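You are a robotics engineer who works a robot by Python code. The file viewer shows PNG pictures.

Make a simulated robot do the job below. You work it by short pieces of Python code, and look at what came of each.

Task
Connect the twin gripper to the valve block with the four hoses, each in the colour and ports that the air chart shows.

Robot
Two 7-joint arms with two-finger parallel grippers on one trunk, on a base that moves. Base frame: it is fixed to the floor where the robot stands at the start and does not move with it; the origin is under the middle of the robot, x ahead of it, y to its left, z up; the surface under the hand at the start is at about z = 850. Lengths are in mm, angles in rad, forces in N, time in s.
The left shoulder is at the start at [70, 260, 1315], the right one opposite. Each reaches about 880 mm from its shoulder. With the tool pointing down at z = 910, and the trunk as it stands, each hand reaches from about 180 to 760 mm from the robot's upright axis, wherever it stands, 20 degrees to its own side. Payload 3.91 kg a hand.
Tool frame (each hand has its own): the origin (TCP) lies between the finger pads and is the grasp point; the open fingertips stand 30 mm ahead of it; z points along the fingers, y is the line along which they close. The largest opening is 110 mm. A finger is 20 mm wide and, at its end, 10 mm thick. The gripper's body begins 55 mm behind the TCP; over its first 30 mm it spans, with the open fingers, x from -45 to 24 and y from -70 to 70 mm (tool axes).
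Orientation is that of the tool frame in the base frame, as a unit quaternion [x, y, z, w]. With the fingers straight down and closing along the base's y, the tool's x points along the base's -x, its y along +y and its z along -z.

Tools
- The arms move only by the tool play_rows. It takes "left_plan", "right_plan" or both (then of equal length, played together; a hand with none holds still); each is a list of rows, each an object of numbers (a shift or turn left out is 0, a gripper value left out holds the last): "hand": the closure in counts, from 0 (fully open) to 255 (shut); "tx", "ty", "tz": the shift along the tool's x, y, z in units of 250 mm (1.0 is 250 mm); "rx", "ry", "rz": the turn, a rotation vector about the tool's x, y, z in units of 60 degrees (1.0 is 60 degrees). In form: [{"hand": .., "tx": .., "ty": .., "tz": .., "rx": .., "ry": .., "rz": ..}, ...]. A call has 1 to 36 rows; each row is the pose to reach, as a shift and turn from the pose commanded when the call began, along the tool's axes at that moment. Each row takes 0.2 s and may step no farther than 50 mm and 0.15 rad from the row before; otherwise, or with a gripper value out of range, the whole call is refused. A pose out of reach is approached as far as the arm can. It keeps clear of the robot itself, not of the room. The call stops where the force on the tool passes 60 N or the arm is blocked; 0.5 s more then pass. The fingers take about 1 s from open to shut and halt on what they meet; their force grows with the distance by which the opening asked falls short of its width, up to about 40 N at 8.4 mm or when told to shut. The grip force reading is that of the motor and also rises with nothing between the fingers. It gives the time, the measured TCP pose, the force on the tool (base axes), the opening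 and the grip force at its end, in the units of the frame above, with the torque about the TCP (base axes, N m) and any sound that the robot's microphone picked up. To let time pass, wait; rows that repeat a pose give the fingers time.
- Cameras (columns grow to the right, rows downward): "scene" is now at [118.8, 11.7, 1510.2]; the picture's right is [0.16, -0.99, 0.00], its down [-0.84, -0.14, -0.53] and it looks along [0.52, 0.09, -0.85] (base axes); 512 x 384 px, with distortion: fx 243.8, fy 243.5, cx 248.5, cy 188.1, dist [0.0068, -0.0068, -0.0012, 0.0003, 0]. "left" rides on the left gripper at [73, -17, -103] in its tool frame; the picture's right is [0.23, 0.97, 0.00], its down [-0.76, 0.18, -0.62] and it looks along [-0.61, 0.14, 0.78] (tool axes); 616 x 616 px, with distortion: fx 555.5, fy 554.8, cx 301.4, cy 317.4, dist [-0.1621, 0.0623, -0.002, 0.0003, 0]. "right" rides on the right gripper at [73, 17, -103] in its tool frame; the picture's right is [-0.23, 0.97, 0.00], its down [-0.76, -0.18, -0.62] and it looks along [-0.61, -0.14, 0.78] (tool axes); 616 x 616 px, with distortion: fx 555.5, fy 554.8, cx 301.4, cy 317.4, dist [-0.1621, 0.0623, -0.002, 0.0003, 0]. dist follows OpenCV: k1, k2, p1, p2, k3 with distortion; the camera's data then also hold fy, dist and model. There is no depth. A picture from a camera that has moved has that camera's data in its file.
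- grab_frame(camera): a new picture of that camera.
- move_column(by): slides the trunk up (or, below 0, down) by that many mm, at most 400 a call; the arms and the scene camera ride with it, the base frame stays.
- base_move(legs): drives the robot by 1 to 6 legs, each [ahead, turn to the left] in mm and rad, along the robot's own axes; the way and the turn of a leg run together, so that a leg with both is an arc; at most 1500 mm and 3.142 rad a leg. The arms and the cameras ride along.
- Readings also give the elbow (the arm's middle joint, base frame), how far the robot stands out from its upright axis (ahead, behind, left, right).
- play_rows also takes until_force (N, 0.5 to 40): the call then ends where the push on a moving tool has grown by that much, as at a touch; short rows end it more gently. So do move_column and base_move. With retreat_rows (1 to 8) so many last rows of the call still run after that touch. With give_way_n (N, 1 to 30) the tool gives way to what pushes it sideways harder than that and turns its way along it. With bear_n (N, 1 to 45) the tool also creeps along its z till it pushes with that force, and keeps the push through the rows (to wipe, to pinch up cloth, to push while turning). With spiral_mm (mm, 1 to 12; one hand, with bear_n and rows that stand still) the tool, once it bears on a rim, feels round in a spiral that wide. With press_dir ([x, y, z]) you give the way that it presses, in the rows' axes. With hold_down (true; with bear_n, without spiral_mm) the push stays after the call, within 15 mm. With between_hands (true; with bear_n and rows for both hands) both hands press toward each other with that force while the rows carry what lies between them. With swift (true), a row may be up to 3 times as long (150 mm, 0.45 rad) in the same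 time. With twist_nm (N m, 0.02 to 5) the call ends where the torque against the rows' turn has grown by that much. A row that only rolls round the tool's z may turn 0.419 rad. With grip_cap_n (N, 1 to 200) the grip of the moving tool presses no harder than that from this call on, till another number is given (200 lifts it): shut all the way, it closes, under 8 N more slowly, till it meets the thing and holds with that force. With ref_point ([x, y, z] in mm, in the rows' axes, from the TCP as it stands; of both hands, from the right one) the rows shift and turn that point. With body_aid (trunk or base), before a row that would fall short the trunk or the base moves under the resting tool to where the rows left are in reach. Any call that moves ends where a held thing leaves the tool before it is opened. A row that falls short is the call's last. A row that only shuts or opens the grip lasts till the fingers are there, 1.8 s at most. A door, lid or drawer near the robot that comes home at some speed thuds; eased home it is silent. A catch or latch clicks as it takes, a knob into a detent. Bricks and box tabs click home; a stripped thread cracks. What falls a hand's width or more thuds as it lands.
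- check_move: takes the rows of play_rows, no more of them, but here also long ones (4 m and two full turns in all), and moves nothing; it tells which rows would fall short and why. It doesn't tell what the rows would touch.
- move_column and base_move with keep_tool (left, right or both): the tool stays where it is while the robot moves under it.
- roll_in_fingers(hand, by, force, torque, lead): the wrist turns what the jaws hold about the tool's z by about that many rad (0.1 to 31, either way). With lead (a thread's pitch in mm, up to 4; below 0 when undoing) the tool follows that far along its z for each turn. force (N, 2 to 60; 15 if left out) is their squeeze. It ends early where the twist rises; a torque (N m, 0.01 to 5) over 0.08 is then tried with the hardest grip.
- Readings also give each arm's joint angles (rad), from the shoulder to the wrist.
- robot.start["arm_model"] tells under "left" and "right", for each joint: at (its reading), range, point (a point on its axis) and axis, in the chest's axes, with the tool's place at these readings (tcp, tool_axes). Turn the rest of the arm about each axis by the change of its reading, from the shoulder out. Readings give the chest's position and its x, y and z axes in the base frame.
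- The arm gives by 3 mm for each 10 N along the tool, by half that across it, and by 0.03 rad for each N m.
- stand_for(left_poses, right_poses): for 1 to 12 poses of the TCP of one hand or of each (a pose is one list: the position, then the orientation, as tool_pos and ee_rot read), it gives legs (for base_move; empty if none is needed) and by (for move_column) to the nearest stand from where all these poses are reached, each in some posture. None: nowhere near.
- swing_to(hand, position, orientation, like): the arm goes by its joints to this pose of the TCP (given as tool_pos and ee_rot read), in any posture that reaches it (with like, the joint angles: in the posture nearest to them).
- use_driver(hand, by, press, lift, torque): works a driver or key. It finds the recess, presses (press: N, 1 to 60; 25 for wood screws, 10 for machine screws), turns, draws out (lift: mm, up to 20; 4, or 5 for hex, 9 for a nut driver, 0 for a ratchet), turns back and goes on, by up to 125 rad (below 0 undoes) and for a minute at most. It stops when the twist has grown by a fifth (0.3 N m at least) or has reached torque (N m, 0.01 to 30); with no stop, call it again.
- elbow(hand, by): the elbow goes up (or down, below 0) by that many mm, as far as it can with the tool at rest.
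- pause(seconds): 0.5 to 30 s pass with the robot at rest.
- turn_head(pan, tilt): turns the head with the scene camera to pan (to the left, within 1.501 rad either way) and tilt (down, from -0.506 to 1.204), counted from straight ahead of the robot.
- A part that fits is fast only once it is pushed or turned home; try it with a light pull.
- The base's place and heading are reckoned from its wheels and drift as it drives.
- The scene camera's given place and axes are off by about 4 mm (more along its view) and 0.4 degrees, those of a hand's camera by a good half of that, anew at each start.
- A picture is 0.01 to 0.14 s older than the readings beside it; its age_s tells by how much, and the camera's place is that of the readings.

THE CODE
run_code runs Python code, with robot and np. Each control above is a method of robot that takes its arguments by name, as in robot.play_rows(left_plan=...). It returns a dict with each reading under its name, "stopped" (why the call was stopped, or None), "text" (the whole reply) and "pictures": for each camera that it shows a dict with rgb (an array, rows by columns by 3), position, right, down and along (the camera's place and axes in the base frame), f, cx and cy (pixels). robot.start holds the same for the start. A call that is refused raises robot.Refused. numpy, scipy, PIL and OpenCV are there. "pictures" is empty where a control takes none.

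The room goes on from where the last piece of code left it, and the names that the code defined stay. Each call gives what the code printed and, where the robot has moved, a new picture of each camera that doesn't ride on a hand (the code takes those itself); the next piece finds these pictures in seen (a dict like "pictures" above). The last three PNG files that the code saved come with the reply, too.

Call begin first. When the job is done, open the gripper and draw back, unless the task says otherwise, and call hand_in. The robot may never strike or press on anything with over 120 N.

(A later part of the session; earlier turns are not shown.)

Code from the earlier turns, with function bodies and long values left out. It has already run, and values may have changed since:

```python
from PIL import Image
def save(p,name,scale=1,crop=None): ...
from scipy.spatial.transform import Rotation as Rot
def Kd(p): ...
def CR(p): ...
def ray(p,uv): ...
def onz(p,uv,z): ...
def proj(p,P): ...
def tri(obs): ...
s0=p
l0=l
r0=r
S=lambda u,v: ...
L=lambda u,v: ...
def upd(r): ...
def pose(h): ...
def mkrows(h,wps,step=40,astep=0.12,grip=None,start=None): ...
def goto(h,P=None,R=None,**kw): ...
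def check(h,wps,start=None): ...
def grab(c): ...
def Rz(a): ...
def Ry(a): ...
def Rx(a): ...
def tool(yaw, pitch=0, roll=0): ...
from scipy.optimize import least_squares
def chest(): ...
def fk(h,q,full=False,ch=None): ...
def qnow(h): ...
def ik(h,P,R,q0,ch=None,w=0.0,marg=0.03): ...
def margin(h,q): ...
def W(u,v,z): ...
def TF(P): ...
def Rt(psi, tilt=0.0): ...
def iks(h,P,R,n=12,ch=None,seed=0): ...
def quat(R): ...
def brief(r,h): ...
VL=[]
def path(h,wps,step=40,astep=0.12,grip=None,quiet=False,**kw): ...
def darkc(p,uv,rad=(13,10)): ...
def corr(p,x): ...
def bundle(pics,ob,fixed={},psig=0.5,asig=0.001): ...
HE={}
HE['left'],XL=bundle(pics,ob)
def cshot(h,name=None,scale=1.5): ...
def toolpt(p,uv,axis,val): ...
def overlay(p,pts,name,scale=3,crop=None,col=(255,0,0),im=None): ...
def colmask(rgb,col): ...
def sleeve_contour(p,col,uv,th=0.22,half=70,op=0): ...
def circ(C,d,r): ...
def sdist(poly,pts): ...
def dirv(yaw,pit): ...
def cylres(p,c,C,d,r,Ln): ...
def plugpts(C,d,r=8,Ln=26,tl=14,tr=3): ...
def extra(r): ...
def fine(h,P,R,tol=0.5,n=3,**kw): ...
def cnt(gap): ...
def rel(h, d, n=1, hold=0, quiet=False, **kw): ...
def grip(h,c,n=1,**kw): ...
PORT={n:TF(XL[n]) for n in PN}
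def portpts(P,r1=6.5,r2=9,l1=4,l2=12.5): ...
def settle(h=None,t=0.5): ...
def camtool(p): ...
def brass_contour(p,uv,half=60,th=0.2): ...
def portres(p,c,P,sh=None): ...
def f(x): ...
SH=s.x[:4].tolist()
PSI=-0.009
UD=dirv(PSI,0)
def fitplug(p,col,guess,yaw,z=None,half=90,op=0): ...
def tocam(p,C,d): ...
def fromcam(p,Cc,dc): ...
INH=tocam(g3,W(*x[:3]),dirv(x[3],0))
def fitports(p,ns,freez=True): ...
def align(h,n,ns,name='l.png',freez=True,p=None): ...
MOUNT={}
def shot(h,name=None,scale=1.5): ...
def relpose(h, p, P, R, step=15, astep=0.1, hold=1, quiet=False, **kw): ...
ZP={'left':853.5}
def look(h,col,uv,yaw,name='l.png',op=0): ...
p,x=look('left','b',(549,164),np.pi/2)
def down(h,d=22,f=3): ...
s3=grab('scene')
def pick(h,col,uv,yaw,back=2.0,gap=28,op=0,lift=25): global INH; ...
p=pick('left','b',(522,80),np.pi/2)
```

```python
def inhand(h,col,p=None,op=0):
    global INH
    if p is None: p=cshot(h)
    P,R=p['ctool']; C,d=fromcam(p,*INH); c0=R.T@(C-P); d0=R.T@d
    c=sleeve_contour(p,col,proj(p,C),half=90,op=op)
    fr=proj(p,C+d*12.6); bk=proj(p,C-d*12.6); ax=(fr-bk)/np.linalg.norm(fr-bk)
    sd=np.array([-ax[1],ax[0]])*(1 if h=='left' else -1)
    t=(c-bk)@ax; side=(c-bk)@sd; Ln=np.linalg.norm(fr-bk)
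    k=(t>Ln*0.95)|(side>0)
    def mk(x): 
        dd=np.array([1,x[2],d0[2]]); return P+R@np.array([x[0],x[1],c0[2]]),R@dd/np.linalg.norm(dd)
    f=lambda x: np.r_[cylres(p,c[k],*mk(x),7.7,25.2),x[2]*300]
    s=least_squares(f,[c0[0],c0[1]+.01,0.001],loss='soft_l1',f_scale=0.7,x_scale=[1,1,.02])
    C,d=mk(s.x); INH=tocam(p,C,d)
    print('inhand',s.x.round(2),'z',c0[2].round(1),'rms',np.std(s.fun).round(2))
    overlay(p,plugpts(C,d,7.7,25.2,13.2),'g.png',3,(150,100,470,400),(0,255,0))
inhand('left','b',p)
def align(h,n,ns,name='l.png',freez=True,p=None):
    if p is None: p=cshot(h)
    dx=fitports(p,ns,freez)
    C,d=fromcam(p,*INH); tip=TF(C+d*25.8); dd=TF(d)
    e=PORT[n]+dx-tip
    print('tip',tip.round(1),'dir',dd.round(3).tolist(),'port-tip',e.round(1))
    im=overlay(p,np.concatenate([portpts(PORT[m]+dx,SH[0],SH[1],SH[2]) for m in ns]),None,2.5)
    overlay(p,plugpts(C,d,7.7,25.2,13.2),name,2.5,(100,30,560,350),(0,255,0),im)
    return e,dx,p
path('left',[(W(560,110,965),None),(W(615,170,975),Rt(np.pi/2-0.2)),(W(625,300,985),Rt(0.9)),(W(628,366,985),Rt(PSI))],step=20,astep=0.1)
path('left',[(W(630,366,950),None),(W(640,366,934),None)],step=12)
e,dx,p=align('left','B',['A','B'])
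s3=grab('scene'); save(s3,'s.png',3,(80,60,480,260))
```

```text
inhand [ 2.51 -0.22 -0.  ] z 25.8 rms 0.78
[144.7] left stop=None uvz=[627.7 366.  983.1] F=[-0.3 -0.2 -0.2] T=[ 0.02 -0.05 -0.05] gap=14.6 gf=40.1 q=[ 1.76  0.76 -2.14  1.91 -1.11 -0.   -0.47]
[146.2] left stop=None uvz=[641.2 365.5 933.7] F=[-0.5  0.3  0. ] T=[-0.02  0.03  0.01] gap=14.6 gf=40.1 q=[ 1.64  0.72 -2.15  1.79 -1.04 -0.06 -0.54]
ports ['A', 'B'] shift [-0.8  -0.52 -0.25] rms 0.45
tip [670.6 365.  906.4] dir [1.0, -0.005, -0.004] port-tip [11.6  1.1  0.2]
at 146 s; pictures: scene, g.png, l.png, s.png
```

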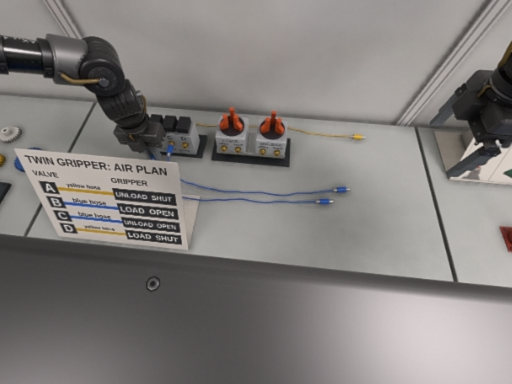

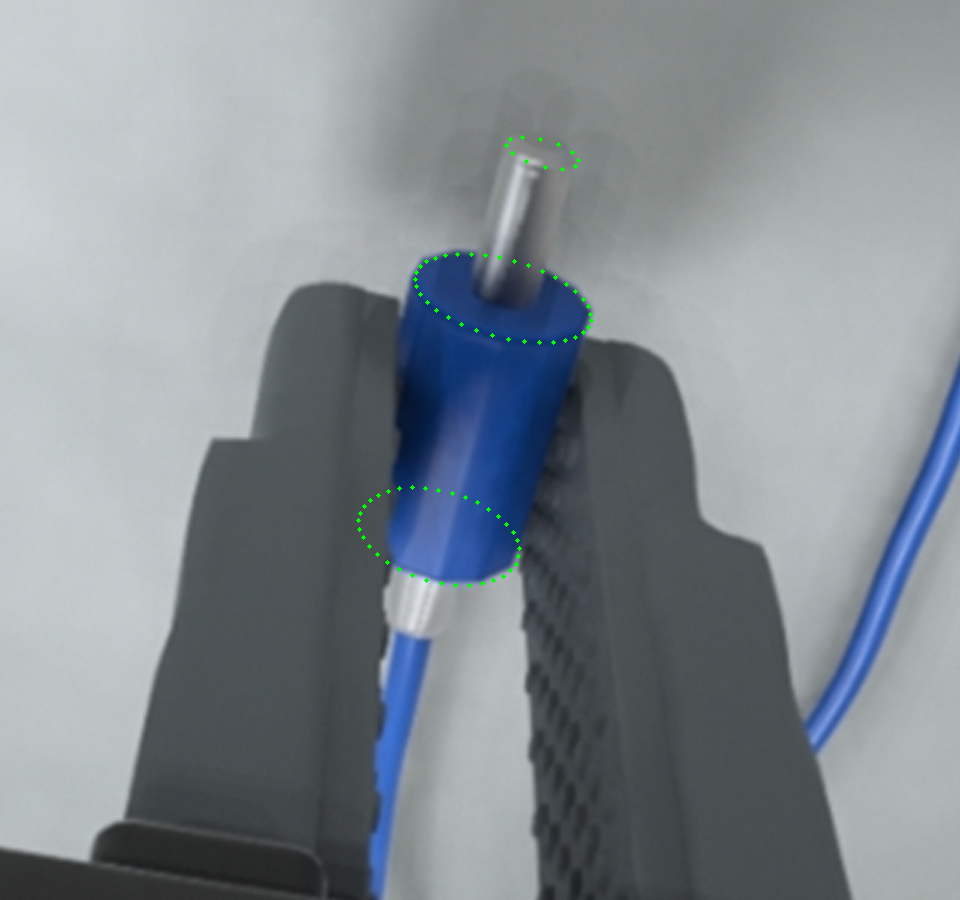

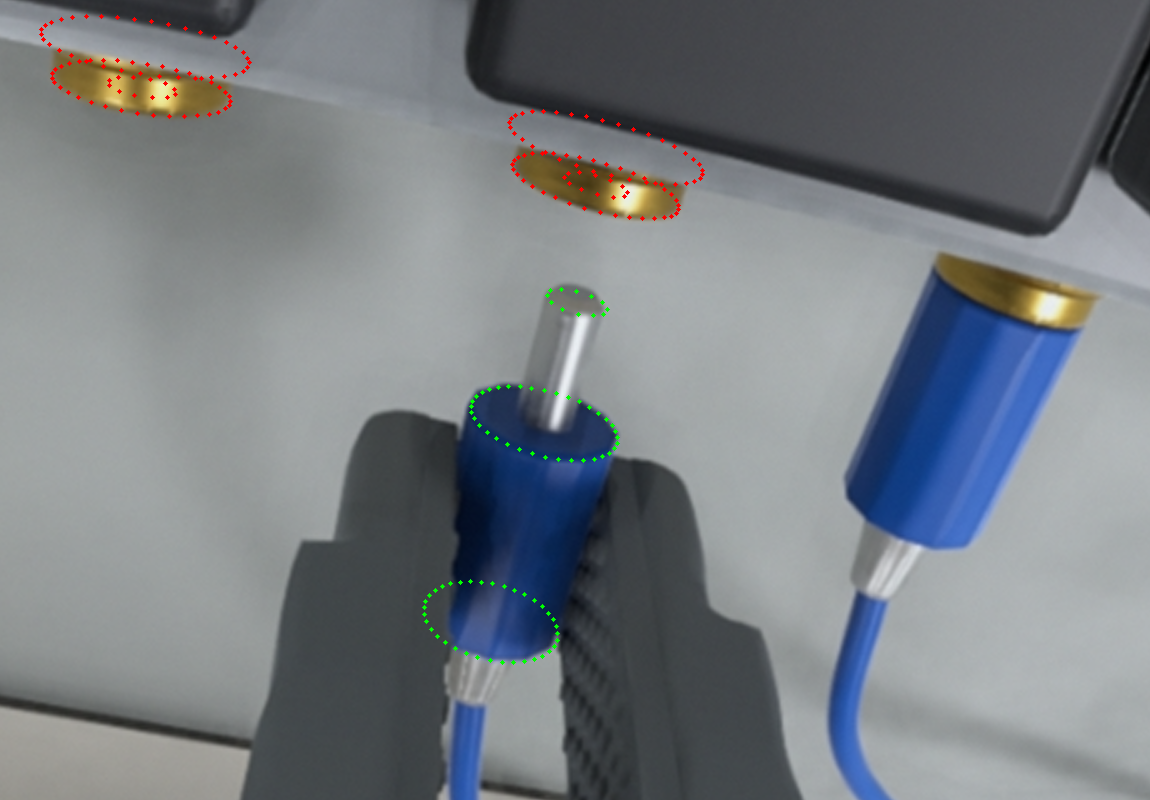

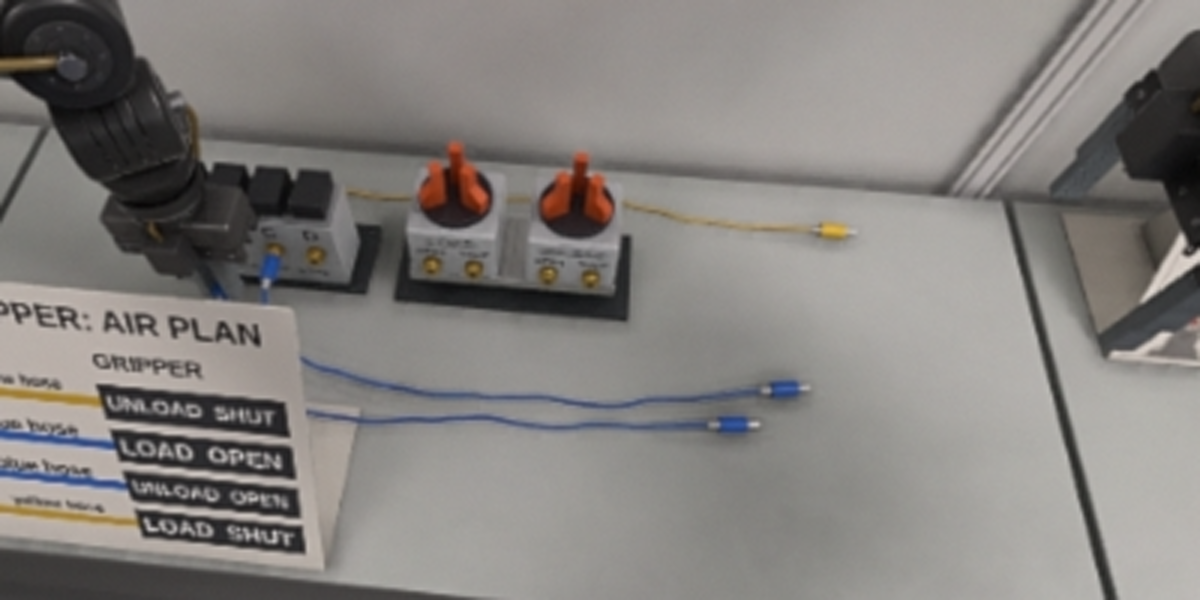

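```python
def insert(h,e):
    # e: port - tip (table frame)
    u0=TF(pose(h)[0])[0]+e[0]
    rel(h,(e[0]-3,e[1]+PSI*(-3),e[2]),n=3,hold=1,quiet=True)
    snapped=False;log=[]
    for i in range(24):
        r=rel(h,(2,2*PSI,0),hold=2,quiet=True)
        F=TF(r[h+'_force']); dep=TF(r[h+'_tool_pos'])[0]-u0
        sn='snap' in r['text']; snapped|=sn
        if 'heard' in r['text'] or r['stopped']: extra(r)
        log.append(f"{dep:.1f}:{F.round(0).astype(int).tolist()}{'*' if sn else ''}")
        if dep<4.5 and F[0]<-9: print('MISSED'); break
        if snapped and F[0]<-18: break
        if np.linalg.norm(F)>28: break
    print(' '.join(log))
    return snapped,F
def unload(h,F):
    r=rel(h,(F[0]/1.95,0,0),n=3,hold=3,quiet=True); F=TF(r[h+'_force']); u1=TF(r[h+'_tool_pos'])[0]
    r=rel(h,(F[0]/2-3,0,0),hold=3,quiet=True); F2=TF(r[h+'_force']); u2=TF(r[h+'_tool_pos'])[0]
    print('pull test',F.round(1),F2.round(1),u1.round(1),u2.round(1))
    r=rel(h,(F2[0]/2.1,0,0),hold=2,quiet=True)
    return F2[0]>3.5
rel('left',(2,e[1],e[2]),hold=2)
e,dx,p=align('left','B',['A','B'])
sn,F=insert('left',e)
if sn: print(unload('left',F))
```

```text
[147.1] left stop=None uvz=[642.8 367.1 935. ] F=[-0.1  0.1  0. ] T=[-0.03  0.01  0.  ] gap=14.6 gf=39.7 q=[ 1.64  0.72 -2.15  1.78 -1.04 -0.05 -0.54]
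ports ['A', 'B'] shift [0.02 0.48 0.2 ] rms 0.42
tip [673.  367.2 907.5] dir [1.0, -0.004, -0.007] port-tip [10.1 -0.1 -0.5]
   >> heard: snap
-2.4:[0, 0, 0] 0.2:[0, 0, 0] 0.7:[-3, -1, 2] 3.1:[-3, -1, 3] 5.7:[-3, 0, 3] 7.3:[-4, -1, 3] 6.6:[-6, -2, 2] 7.9:[-9, 0, 4] 8.9:[-11, 1, 5] 12.8:[-9, 0, 6]* 12.4:[-11, 1, 6] 12.6:[-14, -1, 6] 12.6:[-19, -1, 5]
pull test [1.9 0.2 3.1] [6.4 1.  2.5] 665.0 664.8
True
at 160 s; pictures: scene, l.png
```

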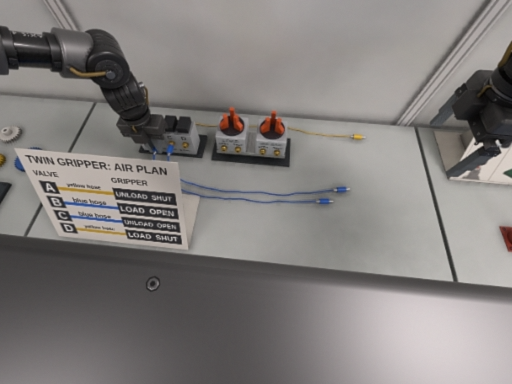

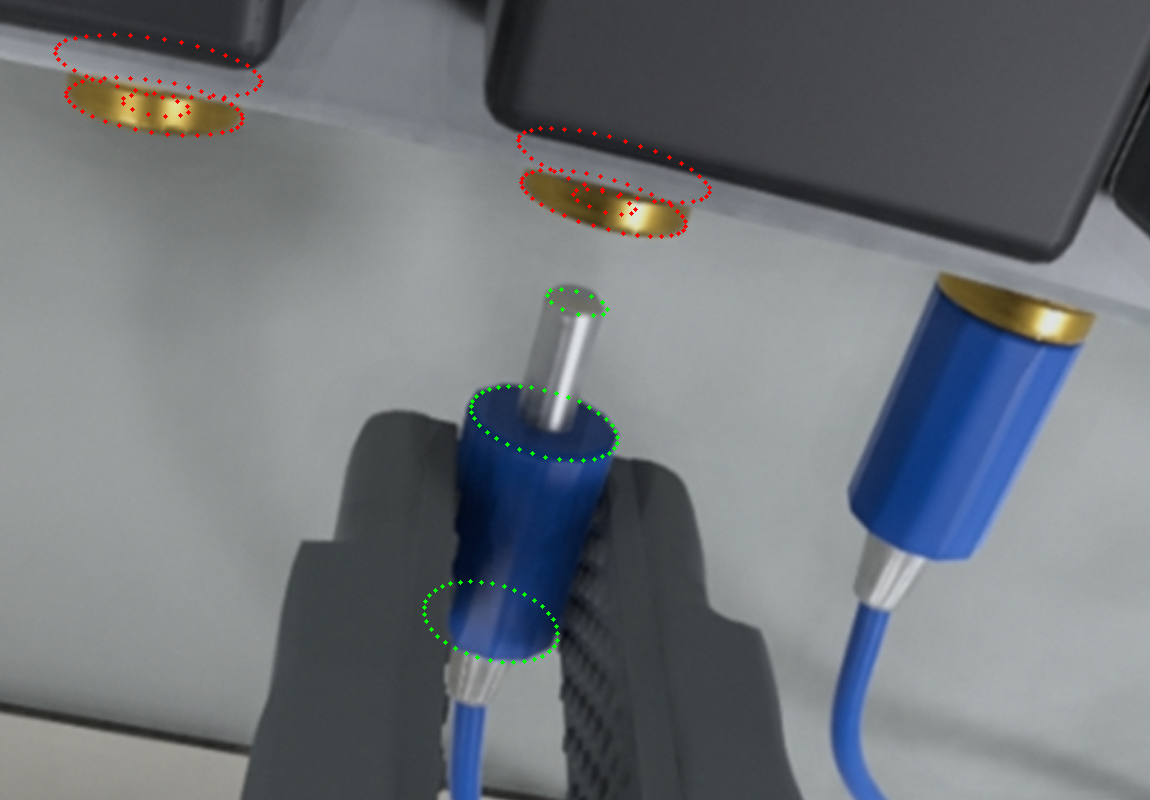

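```python
def release(h):
    grip(h,cnt(27),2)
    rel(h,(-4,0,50),n=4)
release('left')
path('left',[(W(640,340,1020),Rt(np.pi/2))])
p=cshot('left','l.png')
r=upd(robot.move_column(by=90)); brief(r,'left'); brief(r,'right')
wp=[(W(630,110,1080),None),(W(450,110,1020),None),(W(350,170,960),None),(W(344,187,882),None)]
check('left',wp)
q=qnow('left')
for P,_ in wp:
    q,e=ik('left',P,Rt(np.pi/2),q,w=2.0); print(q,round(e,1),TF(fk('left',q,True)[2][3:6]).round().tolist())
```

```text
[161.1] left stop=None uvz=[665.2 367.  933.3] F=[-0.9 -0.2 -0.6] T=[0.   0.01 0.03] gap=27.3 gf=0.1 q=[ 1.64  0.69 -2.13  1.68 -1.04 -0.   -0.59]
[162.3] left stop=None uvz=[662.1 368.  984.4] F=[-0.4 -0.2  0. ] T=[-0.02 -0.01  0.01] gap=27.3 gf=0.0 q=[ 1.73  0.72 -2.1   1.77 -1.13  0.04 -0.55]
[165.6] left stop=None uvz=[ 639.7  336.6 1018.9] F=[-0.1 -0.6  0.3] T=[0.   0.02 0.03] gap=27.3 gf=0.0 q=[ 1.76  0.72 -1.98  1.91 -1.25  0.04  1.18]
[167.3] left stop=None uvz=[ 640.4  338.9 1107.5] F=[ 1.5 -0.  -0.2] T=[-0.03  0.01  0.03] gap=27.3 gf=0.1 q=[ 1.77  0.72 -2.    1.91 -1.24  0.04  1.18]
[167.3] right stop=None uvz=[ 579.3 -300.7 1238.1] F=[-0.9  0.7 -0.1] T=[ 0.    0.02 -0.01] gap=109.9 gf=0.0 q=[ 2.25  0.84 -2.18  2.17 -1.26  0.32  1.24]
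13 every row is in reach
[ 1.73  0.13 -2.05  1.77 -1.1   0.07  1.62] 0.0 [[597.0, 318.0, 1451.0], [625.0, 110.0, 1347.0], [630.0, 110.0, 1270.0]]
[ 1.57 -0.02 -2.12  2.25 -1.13 -0.34  2.21] 0.0 [[598.0, 262.0, 1387.0], [471.0, 95.0, 1283.0], [450.0, 110.0, 1210.0]]
[ 1.31 -0.12 -2.37  2.42 -1.22 -0.74  2.51] 0.1 [[575.0, 231.0, 1287.0], [381.0, 128.0, 1207.0], [350.0, 170.0, 1150.0]]
[ 1.05  0.14 -2.29  2.18 -1.21 -0.87  2.08] 0.0 [[538.0, 327.0, 1199.0], [396.0, 158.0, 1122.0], [344.0, 187.0, 1072.0]]
at 167 s; pictures: scene, l.png
```

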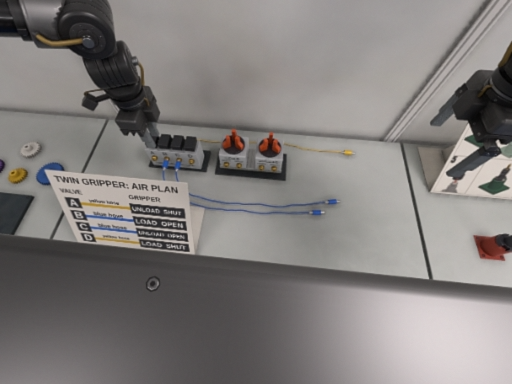

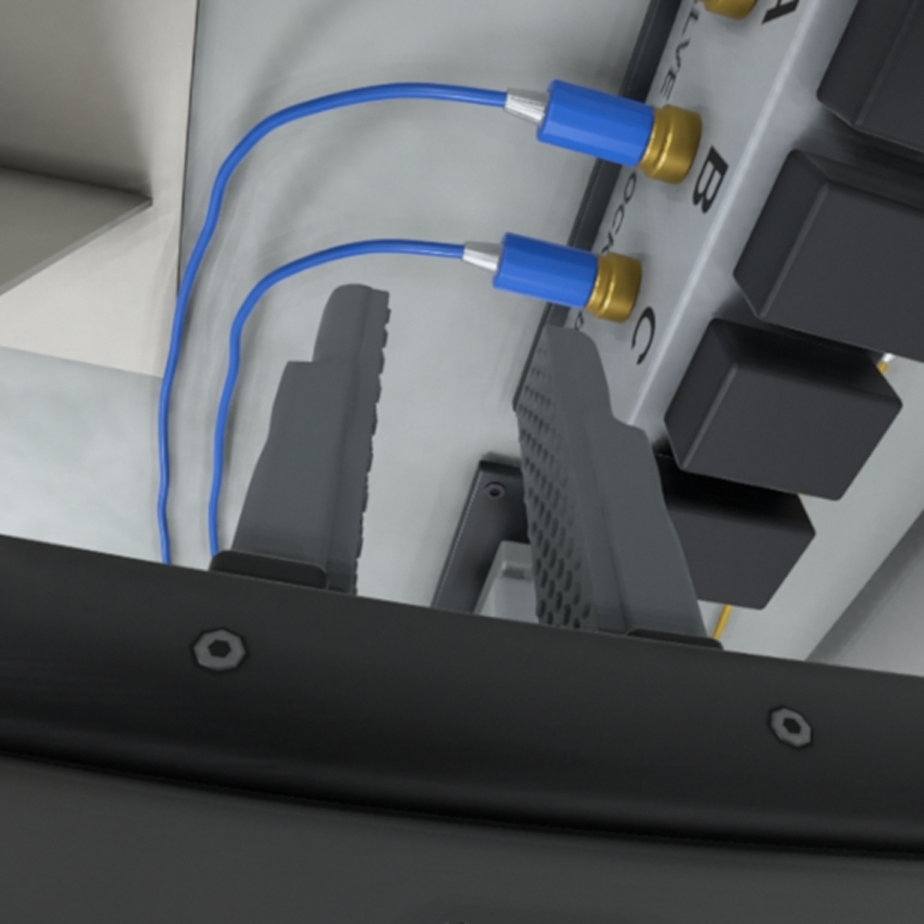

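```python
s3=grab('scene')
print([TF(onz(s3,uv,857)).round() for uv in ((333,202),(317,212.5),(347,153))])
def Rr(psi,roll,tilt=0): # roll about the plug axis; >0 leans the wrist to the right of psi
    return Rot.from_rotvec(dirv(psi,0)*roll).as_matrix()@Rt(psi,tilt)
print(TF(-Rr(0,0.2)[:,2]))
c0,C0=chest()
for dz in (0,-90):
  ch=(c0+[0,0,dz],C0)
  for h,q0,nm,P,R in [('right',[1.56,0.02,-2.03,1.45,-1.11,0.04,-0.13],n,W(*P),R) for n,P,R in [('UO',(670,49,934),Rt(0)),('LS',(670,123,934),Rt(0)),('LO',(670,165,934),Rt(0)),('LO r.2',(670,165,934),Rr(0,0.2))]]+[('left',[1.5,0,-2.1,1.7,-1.1,-0.2,-1],n,W(*P),R) for n,P,R in [('b2R',(552,-150,881),Rt(-np.pi/2)),('b2R t',(552,-150,881),Rt(-np.pi/2,0.25)),('US',(670,7,934),Rt(0)),('UO',(670,49,934),Rt(0))]]:
    q,e=ik(h,P,R,np.array(q0),ch,w=2.0); q,e=ik(h,P,R,q,ch,w=2.0); print(dz,h,nm,q,round(e,1),round(margin(h,q),2))
```

```text
[array([ 610., -201.,  857.]), array([ 568., -147.,  857.]), array([ 812., -264.,  857.])]
[-0.   -0.2   0.98]
0 right UO [ 1.31 -0.15 -1.95  1.02 -1.15 -0.05 -0.38] 0.0 0.26
0 right LS [ 0.79 -0.36 -0.49  0.67 -1.11 -1.44 -1.45] 0.0 0.04
0 right LO [ 0.87 -0.37 -0.72  0.59 -1.16 -1.19 -1.26] 23.1 0.03
0 right LO r.2 [ 1.19 -0.35 -1.75  0.63 -1.09 -0.06 -0.61] 0.1 0.05
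0 left b2R [ 0.49 -0.37 -0.84  0.95 -0.84 -1.4  -2.97] 36.1 0.03
0 left b2R t [ 0.9  -0.35 -1.54  0.85 -1.06 -0.51 -2.18] 0.0 0.05
0 left US [ 1.3  -0.19 -1.94  0.95 -1.16 -0.05 -0.38] 0.0 0.21
0 left UO [ 1.32 -0.07 -1.96  1.12 -1.13 -0.07 -0.34] 0.0 0.33
-90 right UO [ 1.56 -0.12 -2.02  1.28 -1.14  0.11 -0.15] 0.0 0.28
-90 right LS [ 1.51 -0.33 -2.01  0.98 -1.19  0.18 -0.22] 0.0 0.07
-90 right LO [ 1.35 -0.37 -1.62  0.77 -1.4  -0.17 -0.45] 16.5 0.03
-90 right LO r.2 [ 1.44 -0.28 -1.86  0.99 -1.1   0.08 -0.28] 0.0 0.12
-90 left b2R [ 1.1  -0.37 -1.54  1.06 -1.44 -0.47 -1.76] 36.7 0.03
-90 left b2R t [ 1.21 -0.33 -1.74  1.17 -1.13 -0.27 -1.7 ] 0.0 0.07
-90 left US [ 1.55 -0.16 -2.02  1.23 -1.14  0.12 -0.14] 0.0 0.24
-90 left UO [ 1.57 -0.05 -2.03  1.36 -1.12  0.09 -0.13] 0.0 0.34
at 167 s; pictures: none, as the robot has not moved
```

```python
path('left',[(W(640,340,1200),None),(W(600,470,1280),None)])
r=upd(robot.move_column(by=-90)); brief(r,'left'); brief(r,'right')
VR=[]
wp=[(W(620,-150,1100),None),(W(700,-20,1060),Rt(-np.pi/2))]
check('right',wp); path('right',wp)
VR.append(shot('right','l1.png'))
wp=[(W(640,0,1050),Rt(-np.pi+0.5)),(W(635,20,1000),Rt(-np.pi+0.4))]
check('right',wp); path('right',wp)
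VR.append(shot('right','l2.png'))
wp=[(W(640,20,1060),Rt(-np.pi/2)),(W(660,20,1060),Rt(0))]
path('right',wp)
wp=[(W(690,20,1060),Rt(np.pi/2))]
check('right',wp); path('right',wp)
VR.append(shot('right','l3.png'))
```

```text
[169.3] left stop=None uvz=[ 603.5  467.9 1282.3] F=[-0.5 -0.2 -0.4] T=[0.01 0.01 0.02] gap=27.3 gf=0.1 q=[ 2.4   0.96 -2.3   1.95 -1.4   0.42  0.87]
[170.9] left stop=None uvz=[ 601.7  469.3 1192.8] F=[-0.2 -0.8 -0.5] T=[-0.02 -0.03 -0.02] gap=27.3 gf=0.0 q=[ 2.41  0.95 -2.32  1.95 -1.39  0.42  0.87]
[170.9] right stop=None uvz=[ 579.2 -299.8 1149.1] F=[-0.3 -0.9 -0.7] T=[-0.02 -0.01  0.04] gap=109.9 gf=0.1 q=[ 2.24  0.84 -2.18  2.17 -1.26  0.31  1.24]
6 every row is in reach
[174.0] right stop=None uvz=[ 703.   -19.3 1063. ] F=[-0.2 -0.4 -0.1] T=[-0.    0.03  0.01] gap=109.9 gf=0.0 q=[ 1.87  0.04 -2.07  1.46 -1.11  0.35  1.42]
7 every row is in reach
[176.9] right stop=None uvz=[632.6  19.2 997. ] F=[ 0.1 -0.4  0.2] T=[ 0.03 -0.02 -0.03] gap=109.9 gf=0.0 q=[ 1.66  0.02 -1.9   1.61 -1.24  0.07  2.76]
[182.1] right stop=None uvz=[ 662.1   20.2 1060.7] F=[ 0.2 -1.6 -0.2] T=[0.03 0.03 0.01] gap=109.9 gf=0.2 q=[ 2.   -0.08 -2.24  1.62 -0.85  0.38  0.12]
8 every row is in reach
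[185.5] right stop=None uvz=[ 689.4   18.9 1059.7] F=[ 0.2 -0.   0.1] T=[ 0.02  0.01 -0.03] gap=109.9 gf=0.1 q=[ 1.95 -0.09 -2.23  1.48 -0.91  0.44 -1.55]
at 186 s; pictures: scene, l1.png, l2.png, l3.png
```

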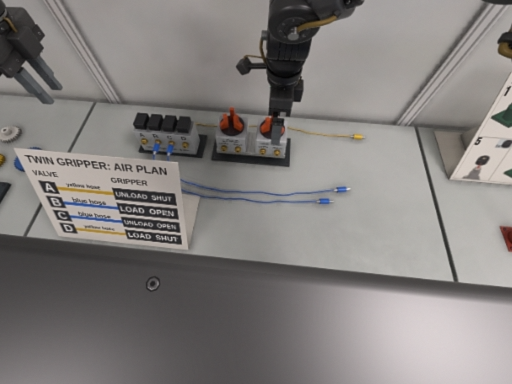

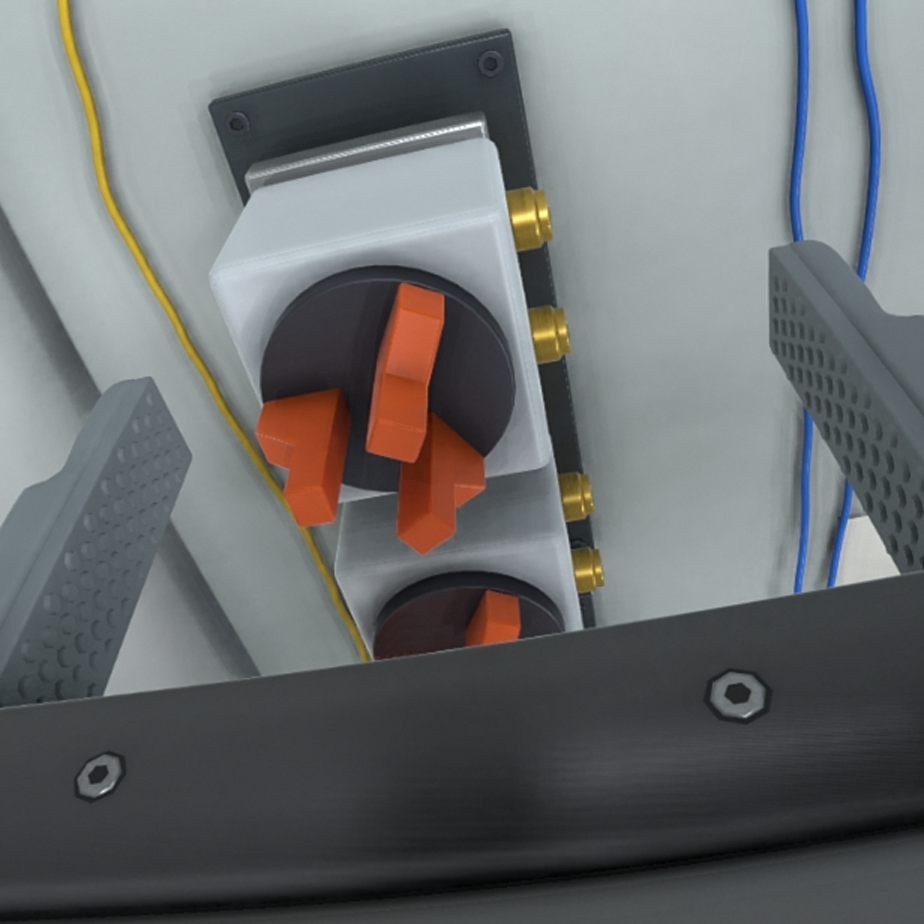

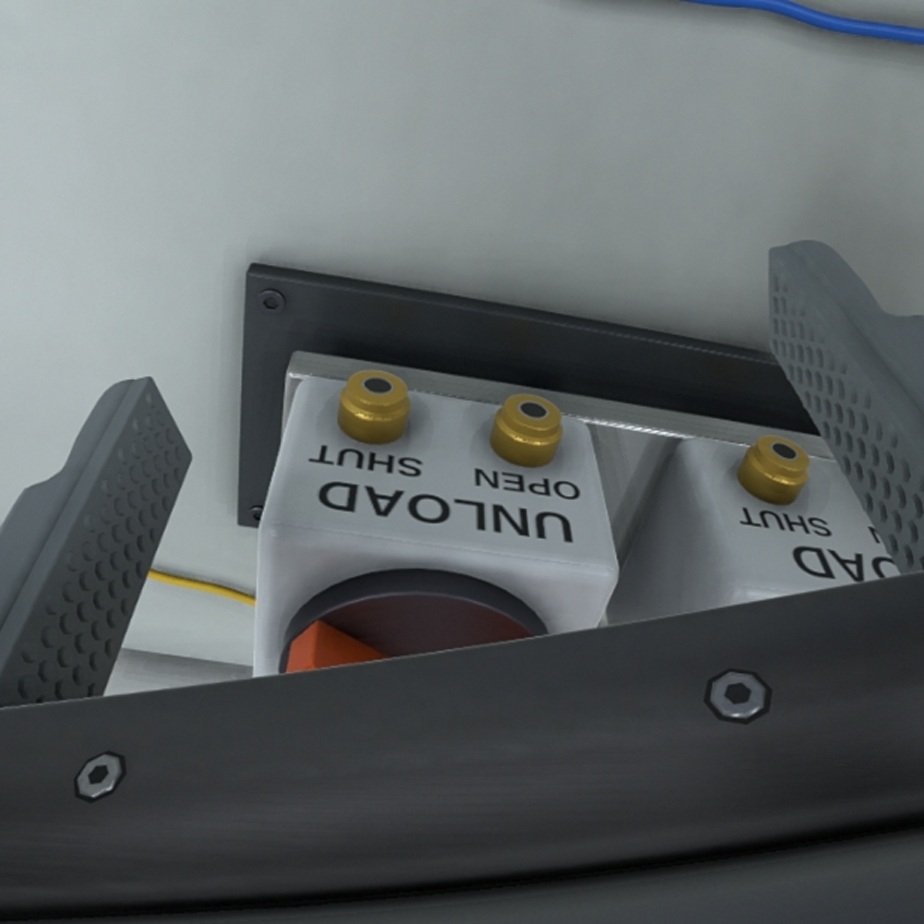

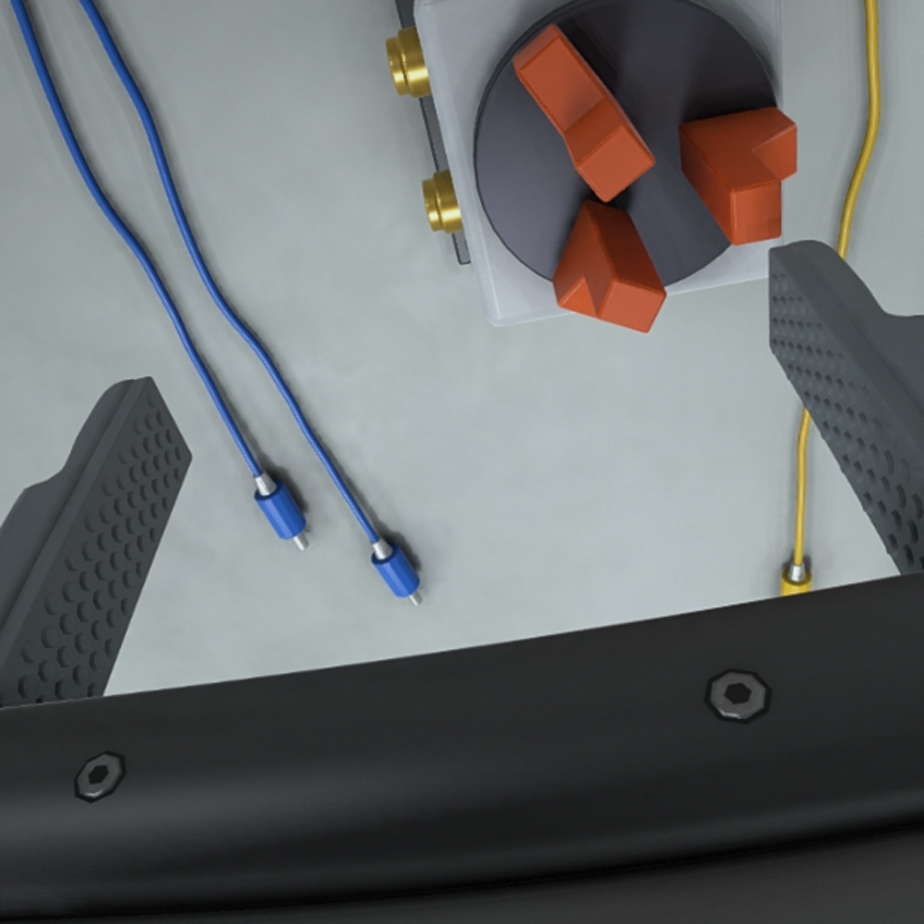

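```python
gBR=XL['gBL']+XL['gFR']-XL['gFL']; gBR[2]=854
pts=[(0,XL['gFR'],L(490,63)),(0,gBR,L(237,123)),(0,XL['cBR'],L(848,518)),(1,XL['gFR'],L(270,300)),(1,gBR,L(257,513))]
for n,uv in (('US',(377,385)),('UO',(534,410)),('LS',(787,451))):
    pts.append((1,W(*PORT[n]),darkc(VR[1],L(*uv))[0]))
sil=[]
for i,ns in ((0,['US','UO','LS','LO']),(2,['US','UO'])):
    for n in ns:
        uv=proj(VR[i],W(*PORT[n])+UD*4); c,nn=brass_contour(VR[i],uv,45)
        ax=proj(VR[i],W(*PORT[n]))-uv; ax/=np.linalg.norm(ax); sil.append((i,n,c[nn@ax>-0.3]))
def f(x):
    cp=[corr(corr(p,x[:6]),x[6+6*i:12+6*i]) for i,p in enumerate(VR)]
    d=x[6:].reshape(-1,6)
    return np.r_[np.concatenate([(proj(cp[i],X)-np.array(uv))/0.8 for i,X,uv in pts]),np.concatenate([portres(cp[i],c,PORT[n])/3 for i,n,c in sil]),x[:3]/4,x[3:6]/0.004,(d[:,:3]/0.6).ravel(),(d[:,3:]/0.001).ravel()]
s=least_squares(f,np.zeros(24)+1e-6,x_scale=np.tile([1,1,1,.003,.003,.003],4),loss='soft_l1'); print((s.x.reshape(-1,6)*[1,1,1,1e3,1e3,1e3]).round(2),s.fun[:16].round(1))
HE['right']=s.x[:6]
MOUNT['right']=(np.array([73,17,-103.]),Rot.from_matrix([camtool(p)[1] for p in VR]).mean().as_matrix())
ZP['right']=853.5
pp=corr(VR[0],HE['right']); R=CR(VR[0])@MOUNT['right'][1].T; pp['tool']=(VR[0]['position']-R@MOUNT['right'][0],R)
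print([toolpt(pp,L(*uv),1,y).round(1) for uv,y in [((151,376),-54.9),((192,457),-54.9),((769,249),54.9),((771,344),54.9)]])
pp=corr(VR[2],HE['right'])
xb1=fitplug(pp,'b',(610,-201,853.5),-np.pi/2,z=853.5); xb2=fitplug(pp,'b',(568,-147,853.5),-np.pi/2,z=853.5)
path('right',[(W(640,-100,1050),Rt(0)),(W(xb1[0],xb1[1],960),Rt(xb1[3]))],grip=cnt(28))
path('right',[(W(xb1[0],xb1[1],930),Rt(xb1[3]))])
p,x=look('right','b',xb1[:2],xb1[3])
```

```text
[[-0.93 -6.99  7.29 -2.73  0.88  3.08]
 [ 0.14 -0.04  0.18 -0.24 -0.06  0.07]
 [ 0.39  0.34  0.29 -0.19  0.59  0.05]
 [-0.85 -0.4  -0.44  0.3  -0.43  0.03]] [-0.2 -0.2  3.8  3.8 -6.6 -0.1  0.3  0.8  5.  -0.5 -0.4 -0.3 -0.4 -0.1  0.2  0.5]
[array([ 10. , -54.9,  34.3]), array([ -8.8, -54.9,  33.9]), array([10. , 54.9, 33.6]), array([-8.1, 54.9, 33. ])]
plug fit [ 610.1 -191.4  853.5] yaw -81.7 rms 0.49
plug fit [ 567.8 -139.2  853.5] yaw -85.4 rms 0.5
[191.2] right stop=None uvz=[ 611.6 -190.8  959.1] F=[-0.1 -0.5  0. ] T=[-0.01  0.    0.03] gap=27.7 gf=0.0 q=[ 1.64  0.54 -2.03  1.94 -1.16 -0.09  1.21]
[191.8] right stop=None uvz=[ 607.4 -191.7  929.7] F=[ 0.4 -0.7 -1.2] T=[0.02 0.04 0.03] gap=27.7 gf=0.1 q=[ 1.59  0.53 -2.08  1.91 -1.09 -0.14  1.19]
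plug fit [ 609.  -193.7  853.5] yaw -80.0 rms 0.45
 in tool [ 3.1 -1.2 78.5] [ 1.   -0.03  0.  ]
at 192 s; pictures: scene, l.png
```

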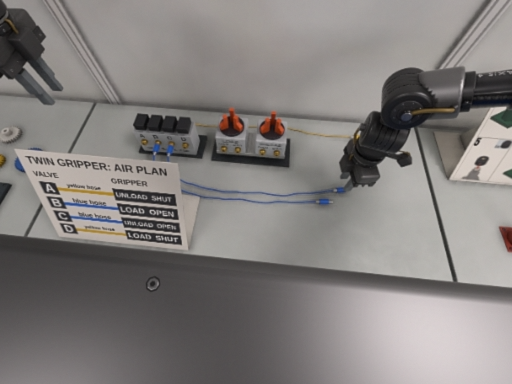

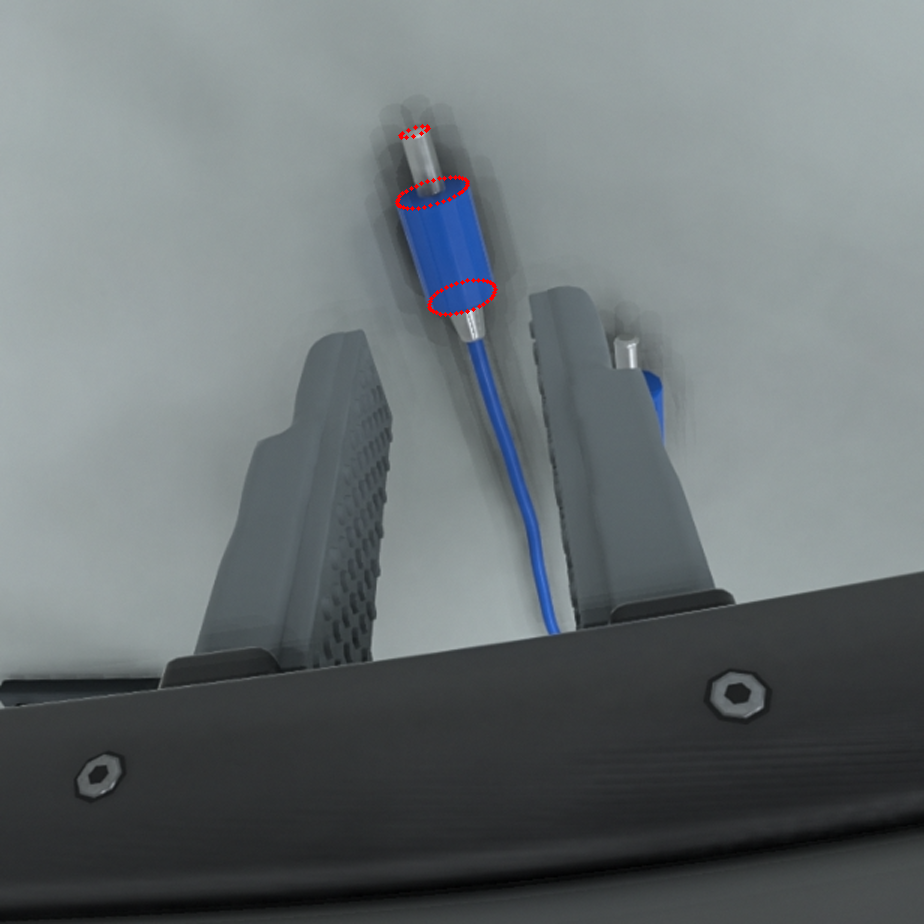

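```python
c6,c7=corr(VL[6],HE['left']),corr(VL[7],HE['left'])
X,res=tri([(c6,L(633,547)),(c7,L(569,578))]); print(TF(X),res)
X,res=tri([(c6,L(591,479)),(c7,L(468,597))]); print(TF(X),res)
path('right',[(W(xb2[0],xb2[1],930),Rt(xb2[3]))],step=20)
p=pick('right','b',xb2[:2],xb2[3])
inhand('right','b',p)
```

```text
[ 749.12  143.43 1005.98] [[0.6, -1.9], [1.5, 1.7]]
[ 724.64  129.02 1004.45] [[0.5, -1.5], [1.1, 1.2]]
[193.3] right stop=None uvz=[ 569.5 -138.4  932.2] F=[ 0.   0.1 -0.8] T=[-0.01  0.02  0.01] gap=27.7 gf=0.0 q=[ 1.56  0.41 -2.04  2.03 -1.15 -0.22  1.48]
plug fit [ 566.5 -141.4  853.5] yaw -84.4 rms 0.44
 in tool [ 3.3  2.7 78.9] [ 1.   -0.02  0.  ]
plug fit [ 566.1 -141.8  853.5] yaw -84.5 rms 0.57
 in tool [ 2.2 -0.  40.1] [ 1.    0.   -0.01]
down True [ 566.9 -140.8  879.6] [-0.4 -0.4  0.1]
plug fit [ 565.4 -142.7  852.9] yaw -84.5 rms 0.67
 in tool [ 1.5  1.1 27.9] [ 1. -0.  0.]
[198.4] right stop=None uvz=[ 567.3 -139.7  882.5] F=[-0.3  0.3  0.2] T=[ 0.01 -0.02 -0.01] gap=14.5 gf=39.9 q=[ 1.45  0.4  -2.07  1.92 -1.09 -0.29  1.37]
[199.4] right stop=None uvz=[ 568.1 -139.9  906.1] F=[ 0.7 -0.3  0.5] T=[-0.02  0.01  0.01] gap=14.5 gf=39.9 q=[ 1.5   0.42 -2.04  1.98 -1.13 -0.26  1.42]
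inhand [ 1.59 -0.2  -0.  ] z 27.9 rms 0.95
at 199 s; pictures: scene, g.png
```

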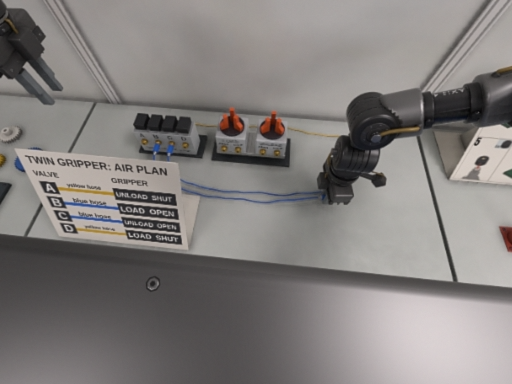

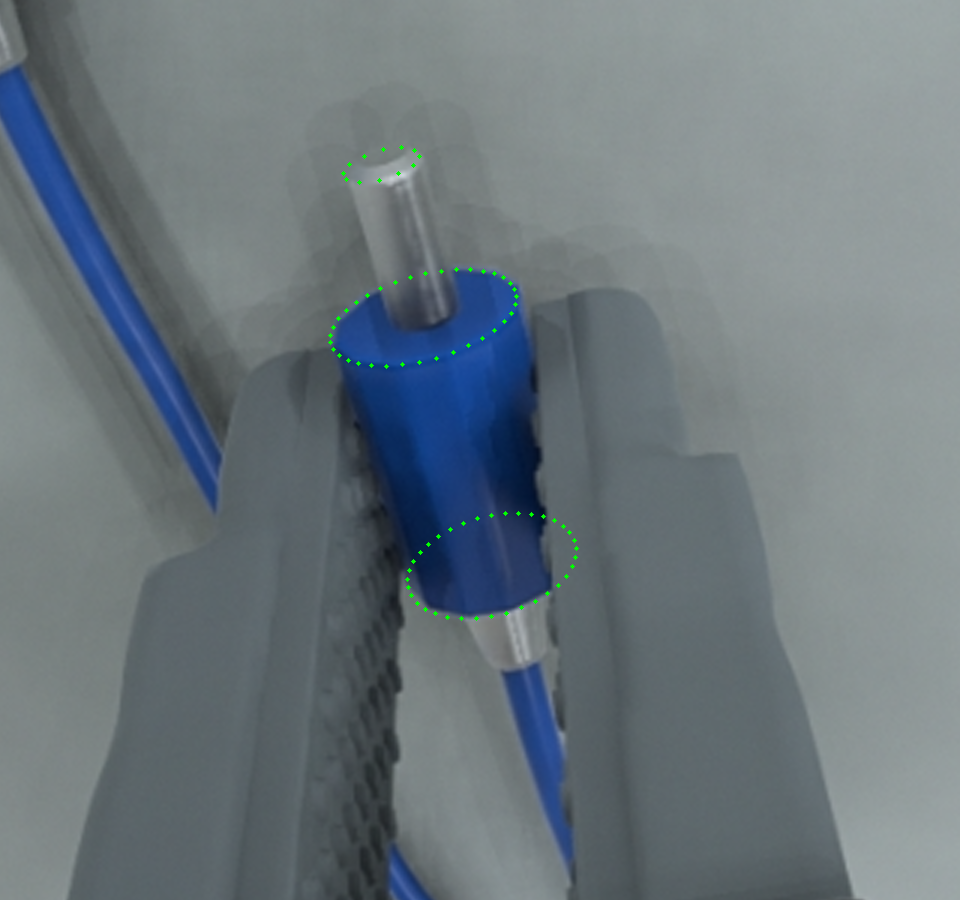

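```python
def box(p,c,half=(13,13),depth=(0,-26)):
    R=CR(p); pts=[]
    for dz in depth:
        for t in np.linspace(-1,1,7):
            for sx,sy in ((t,1),(t,-1),(1,t),(-1,t)):
                pts.append(c+R@np.array([sx*half[0],sy*half[1],dz]))
    return np.array(pts)
a1=overlay(s0,box(r0,r0['position']),None,8,None)[175*8:235*8,240*8:305*8]
a2=overlay(s0,box(l0,l0['position']),None,8,None)[0:60*8,30*8:95*8]
s3=grab('scene'); pr=shot('right')
u,v=proj(s3,pr['position']).astype(int)
a3=overlay(s3,box(pr,pr['position']),None,12,None)[(v-20)*12:(v+20)*12,(u-25)*12:(u+18)*12]
Image.fromarray(np.hstack([a1,a2,a3])).save('t.png')
```

```text
at 199 s; pictures: t.png
```

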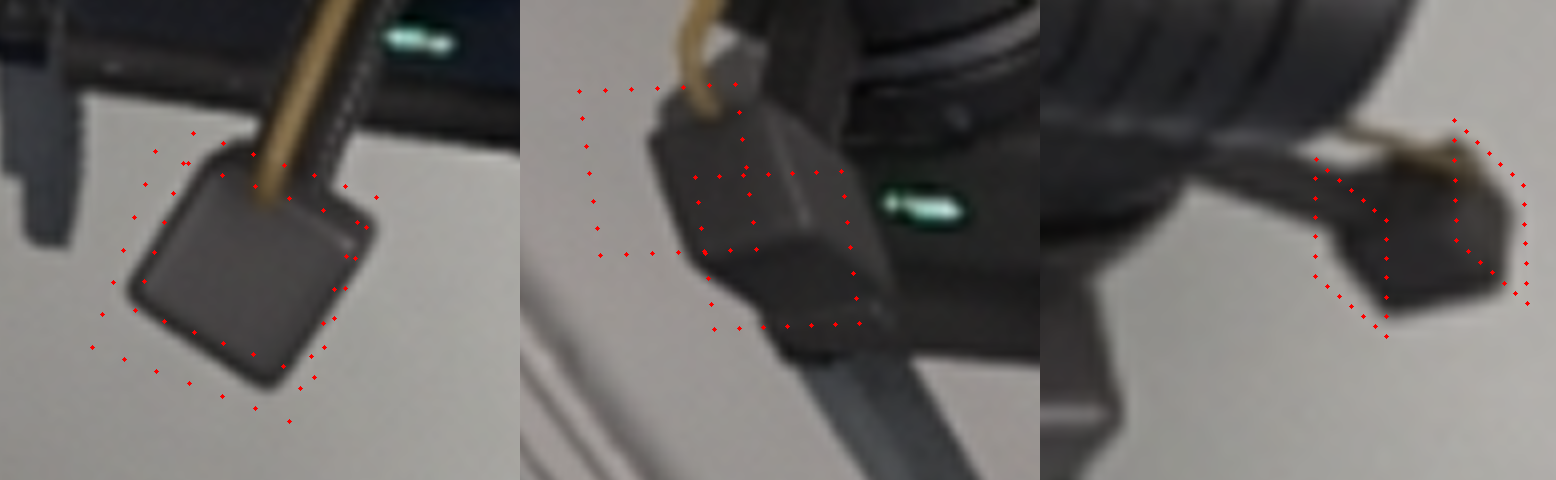

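```python
PSG=-0.011
ro=0.17
def prepose(n,ro,dist=12,zin=27.5,xin=1.6):
    R=Rr(PSG,ro); tip=W(*PORT[n])-UD*dist+[0,0,0.5]
    return tip-R@np.array([xin+25.8,0,zin]),R
Pp,Rp=prepose('LO',ro); print(TF(Pp))
wp=[(W(565,-130,950),None),(W(555,-20,965),Rt(-0.7)),(W(600,110,965),Rr(PSG,ro/2)),(Pp+W(-15,0,12),Rp),(Pp,Rp)]
check('right',wp+[(Pp+W(40,0,0),Rp)])
path('right',wp,step=20,astep=0.1)
e,dx,p=align('right','LO',['LO','LS'])
s3=grab('scene'); save(s3,'s.png',3,(80,60,480,260))
```

```text
[641.12 160.85 934.4 ]
13 every row is in reach
[204.7] right stop=None uvz=[639.  162.6 936.2] F=[-0.7  1.1  0.6] T=[-0.01 -0.04  0.01] gap=14.5 gf=40.5 q=[ 1.53 -0.28 -2.03  1.19 -0.96  0.13 -0.04]
ports ['LO', 'LS'] shift [-0.66  0.72 -1.72] rms 0.48
tip [667.4 167.4 908.8] dir [1.0, -0.004, -0.003] port-tip [12.5 -1.6 -3.7]
at 205 s; pictures: scene, l.png, s.png
```

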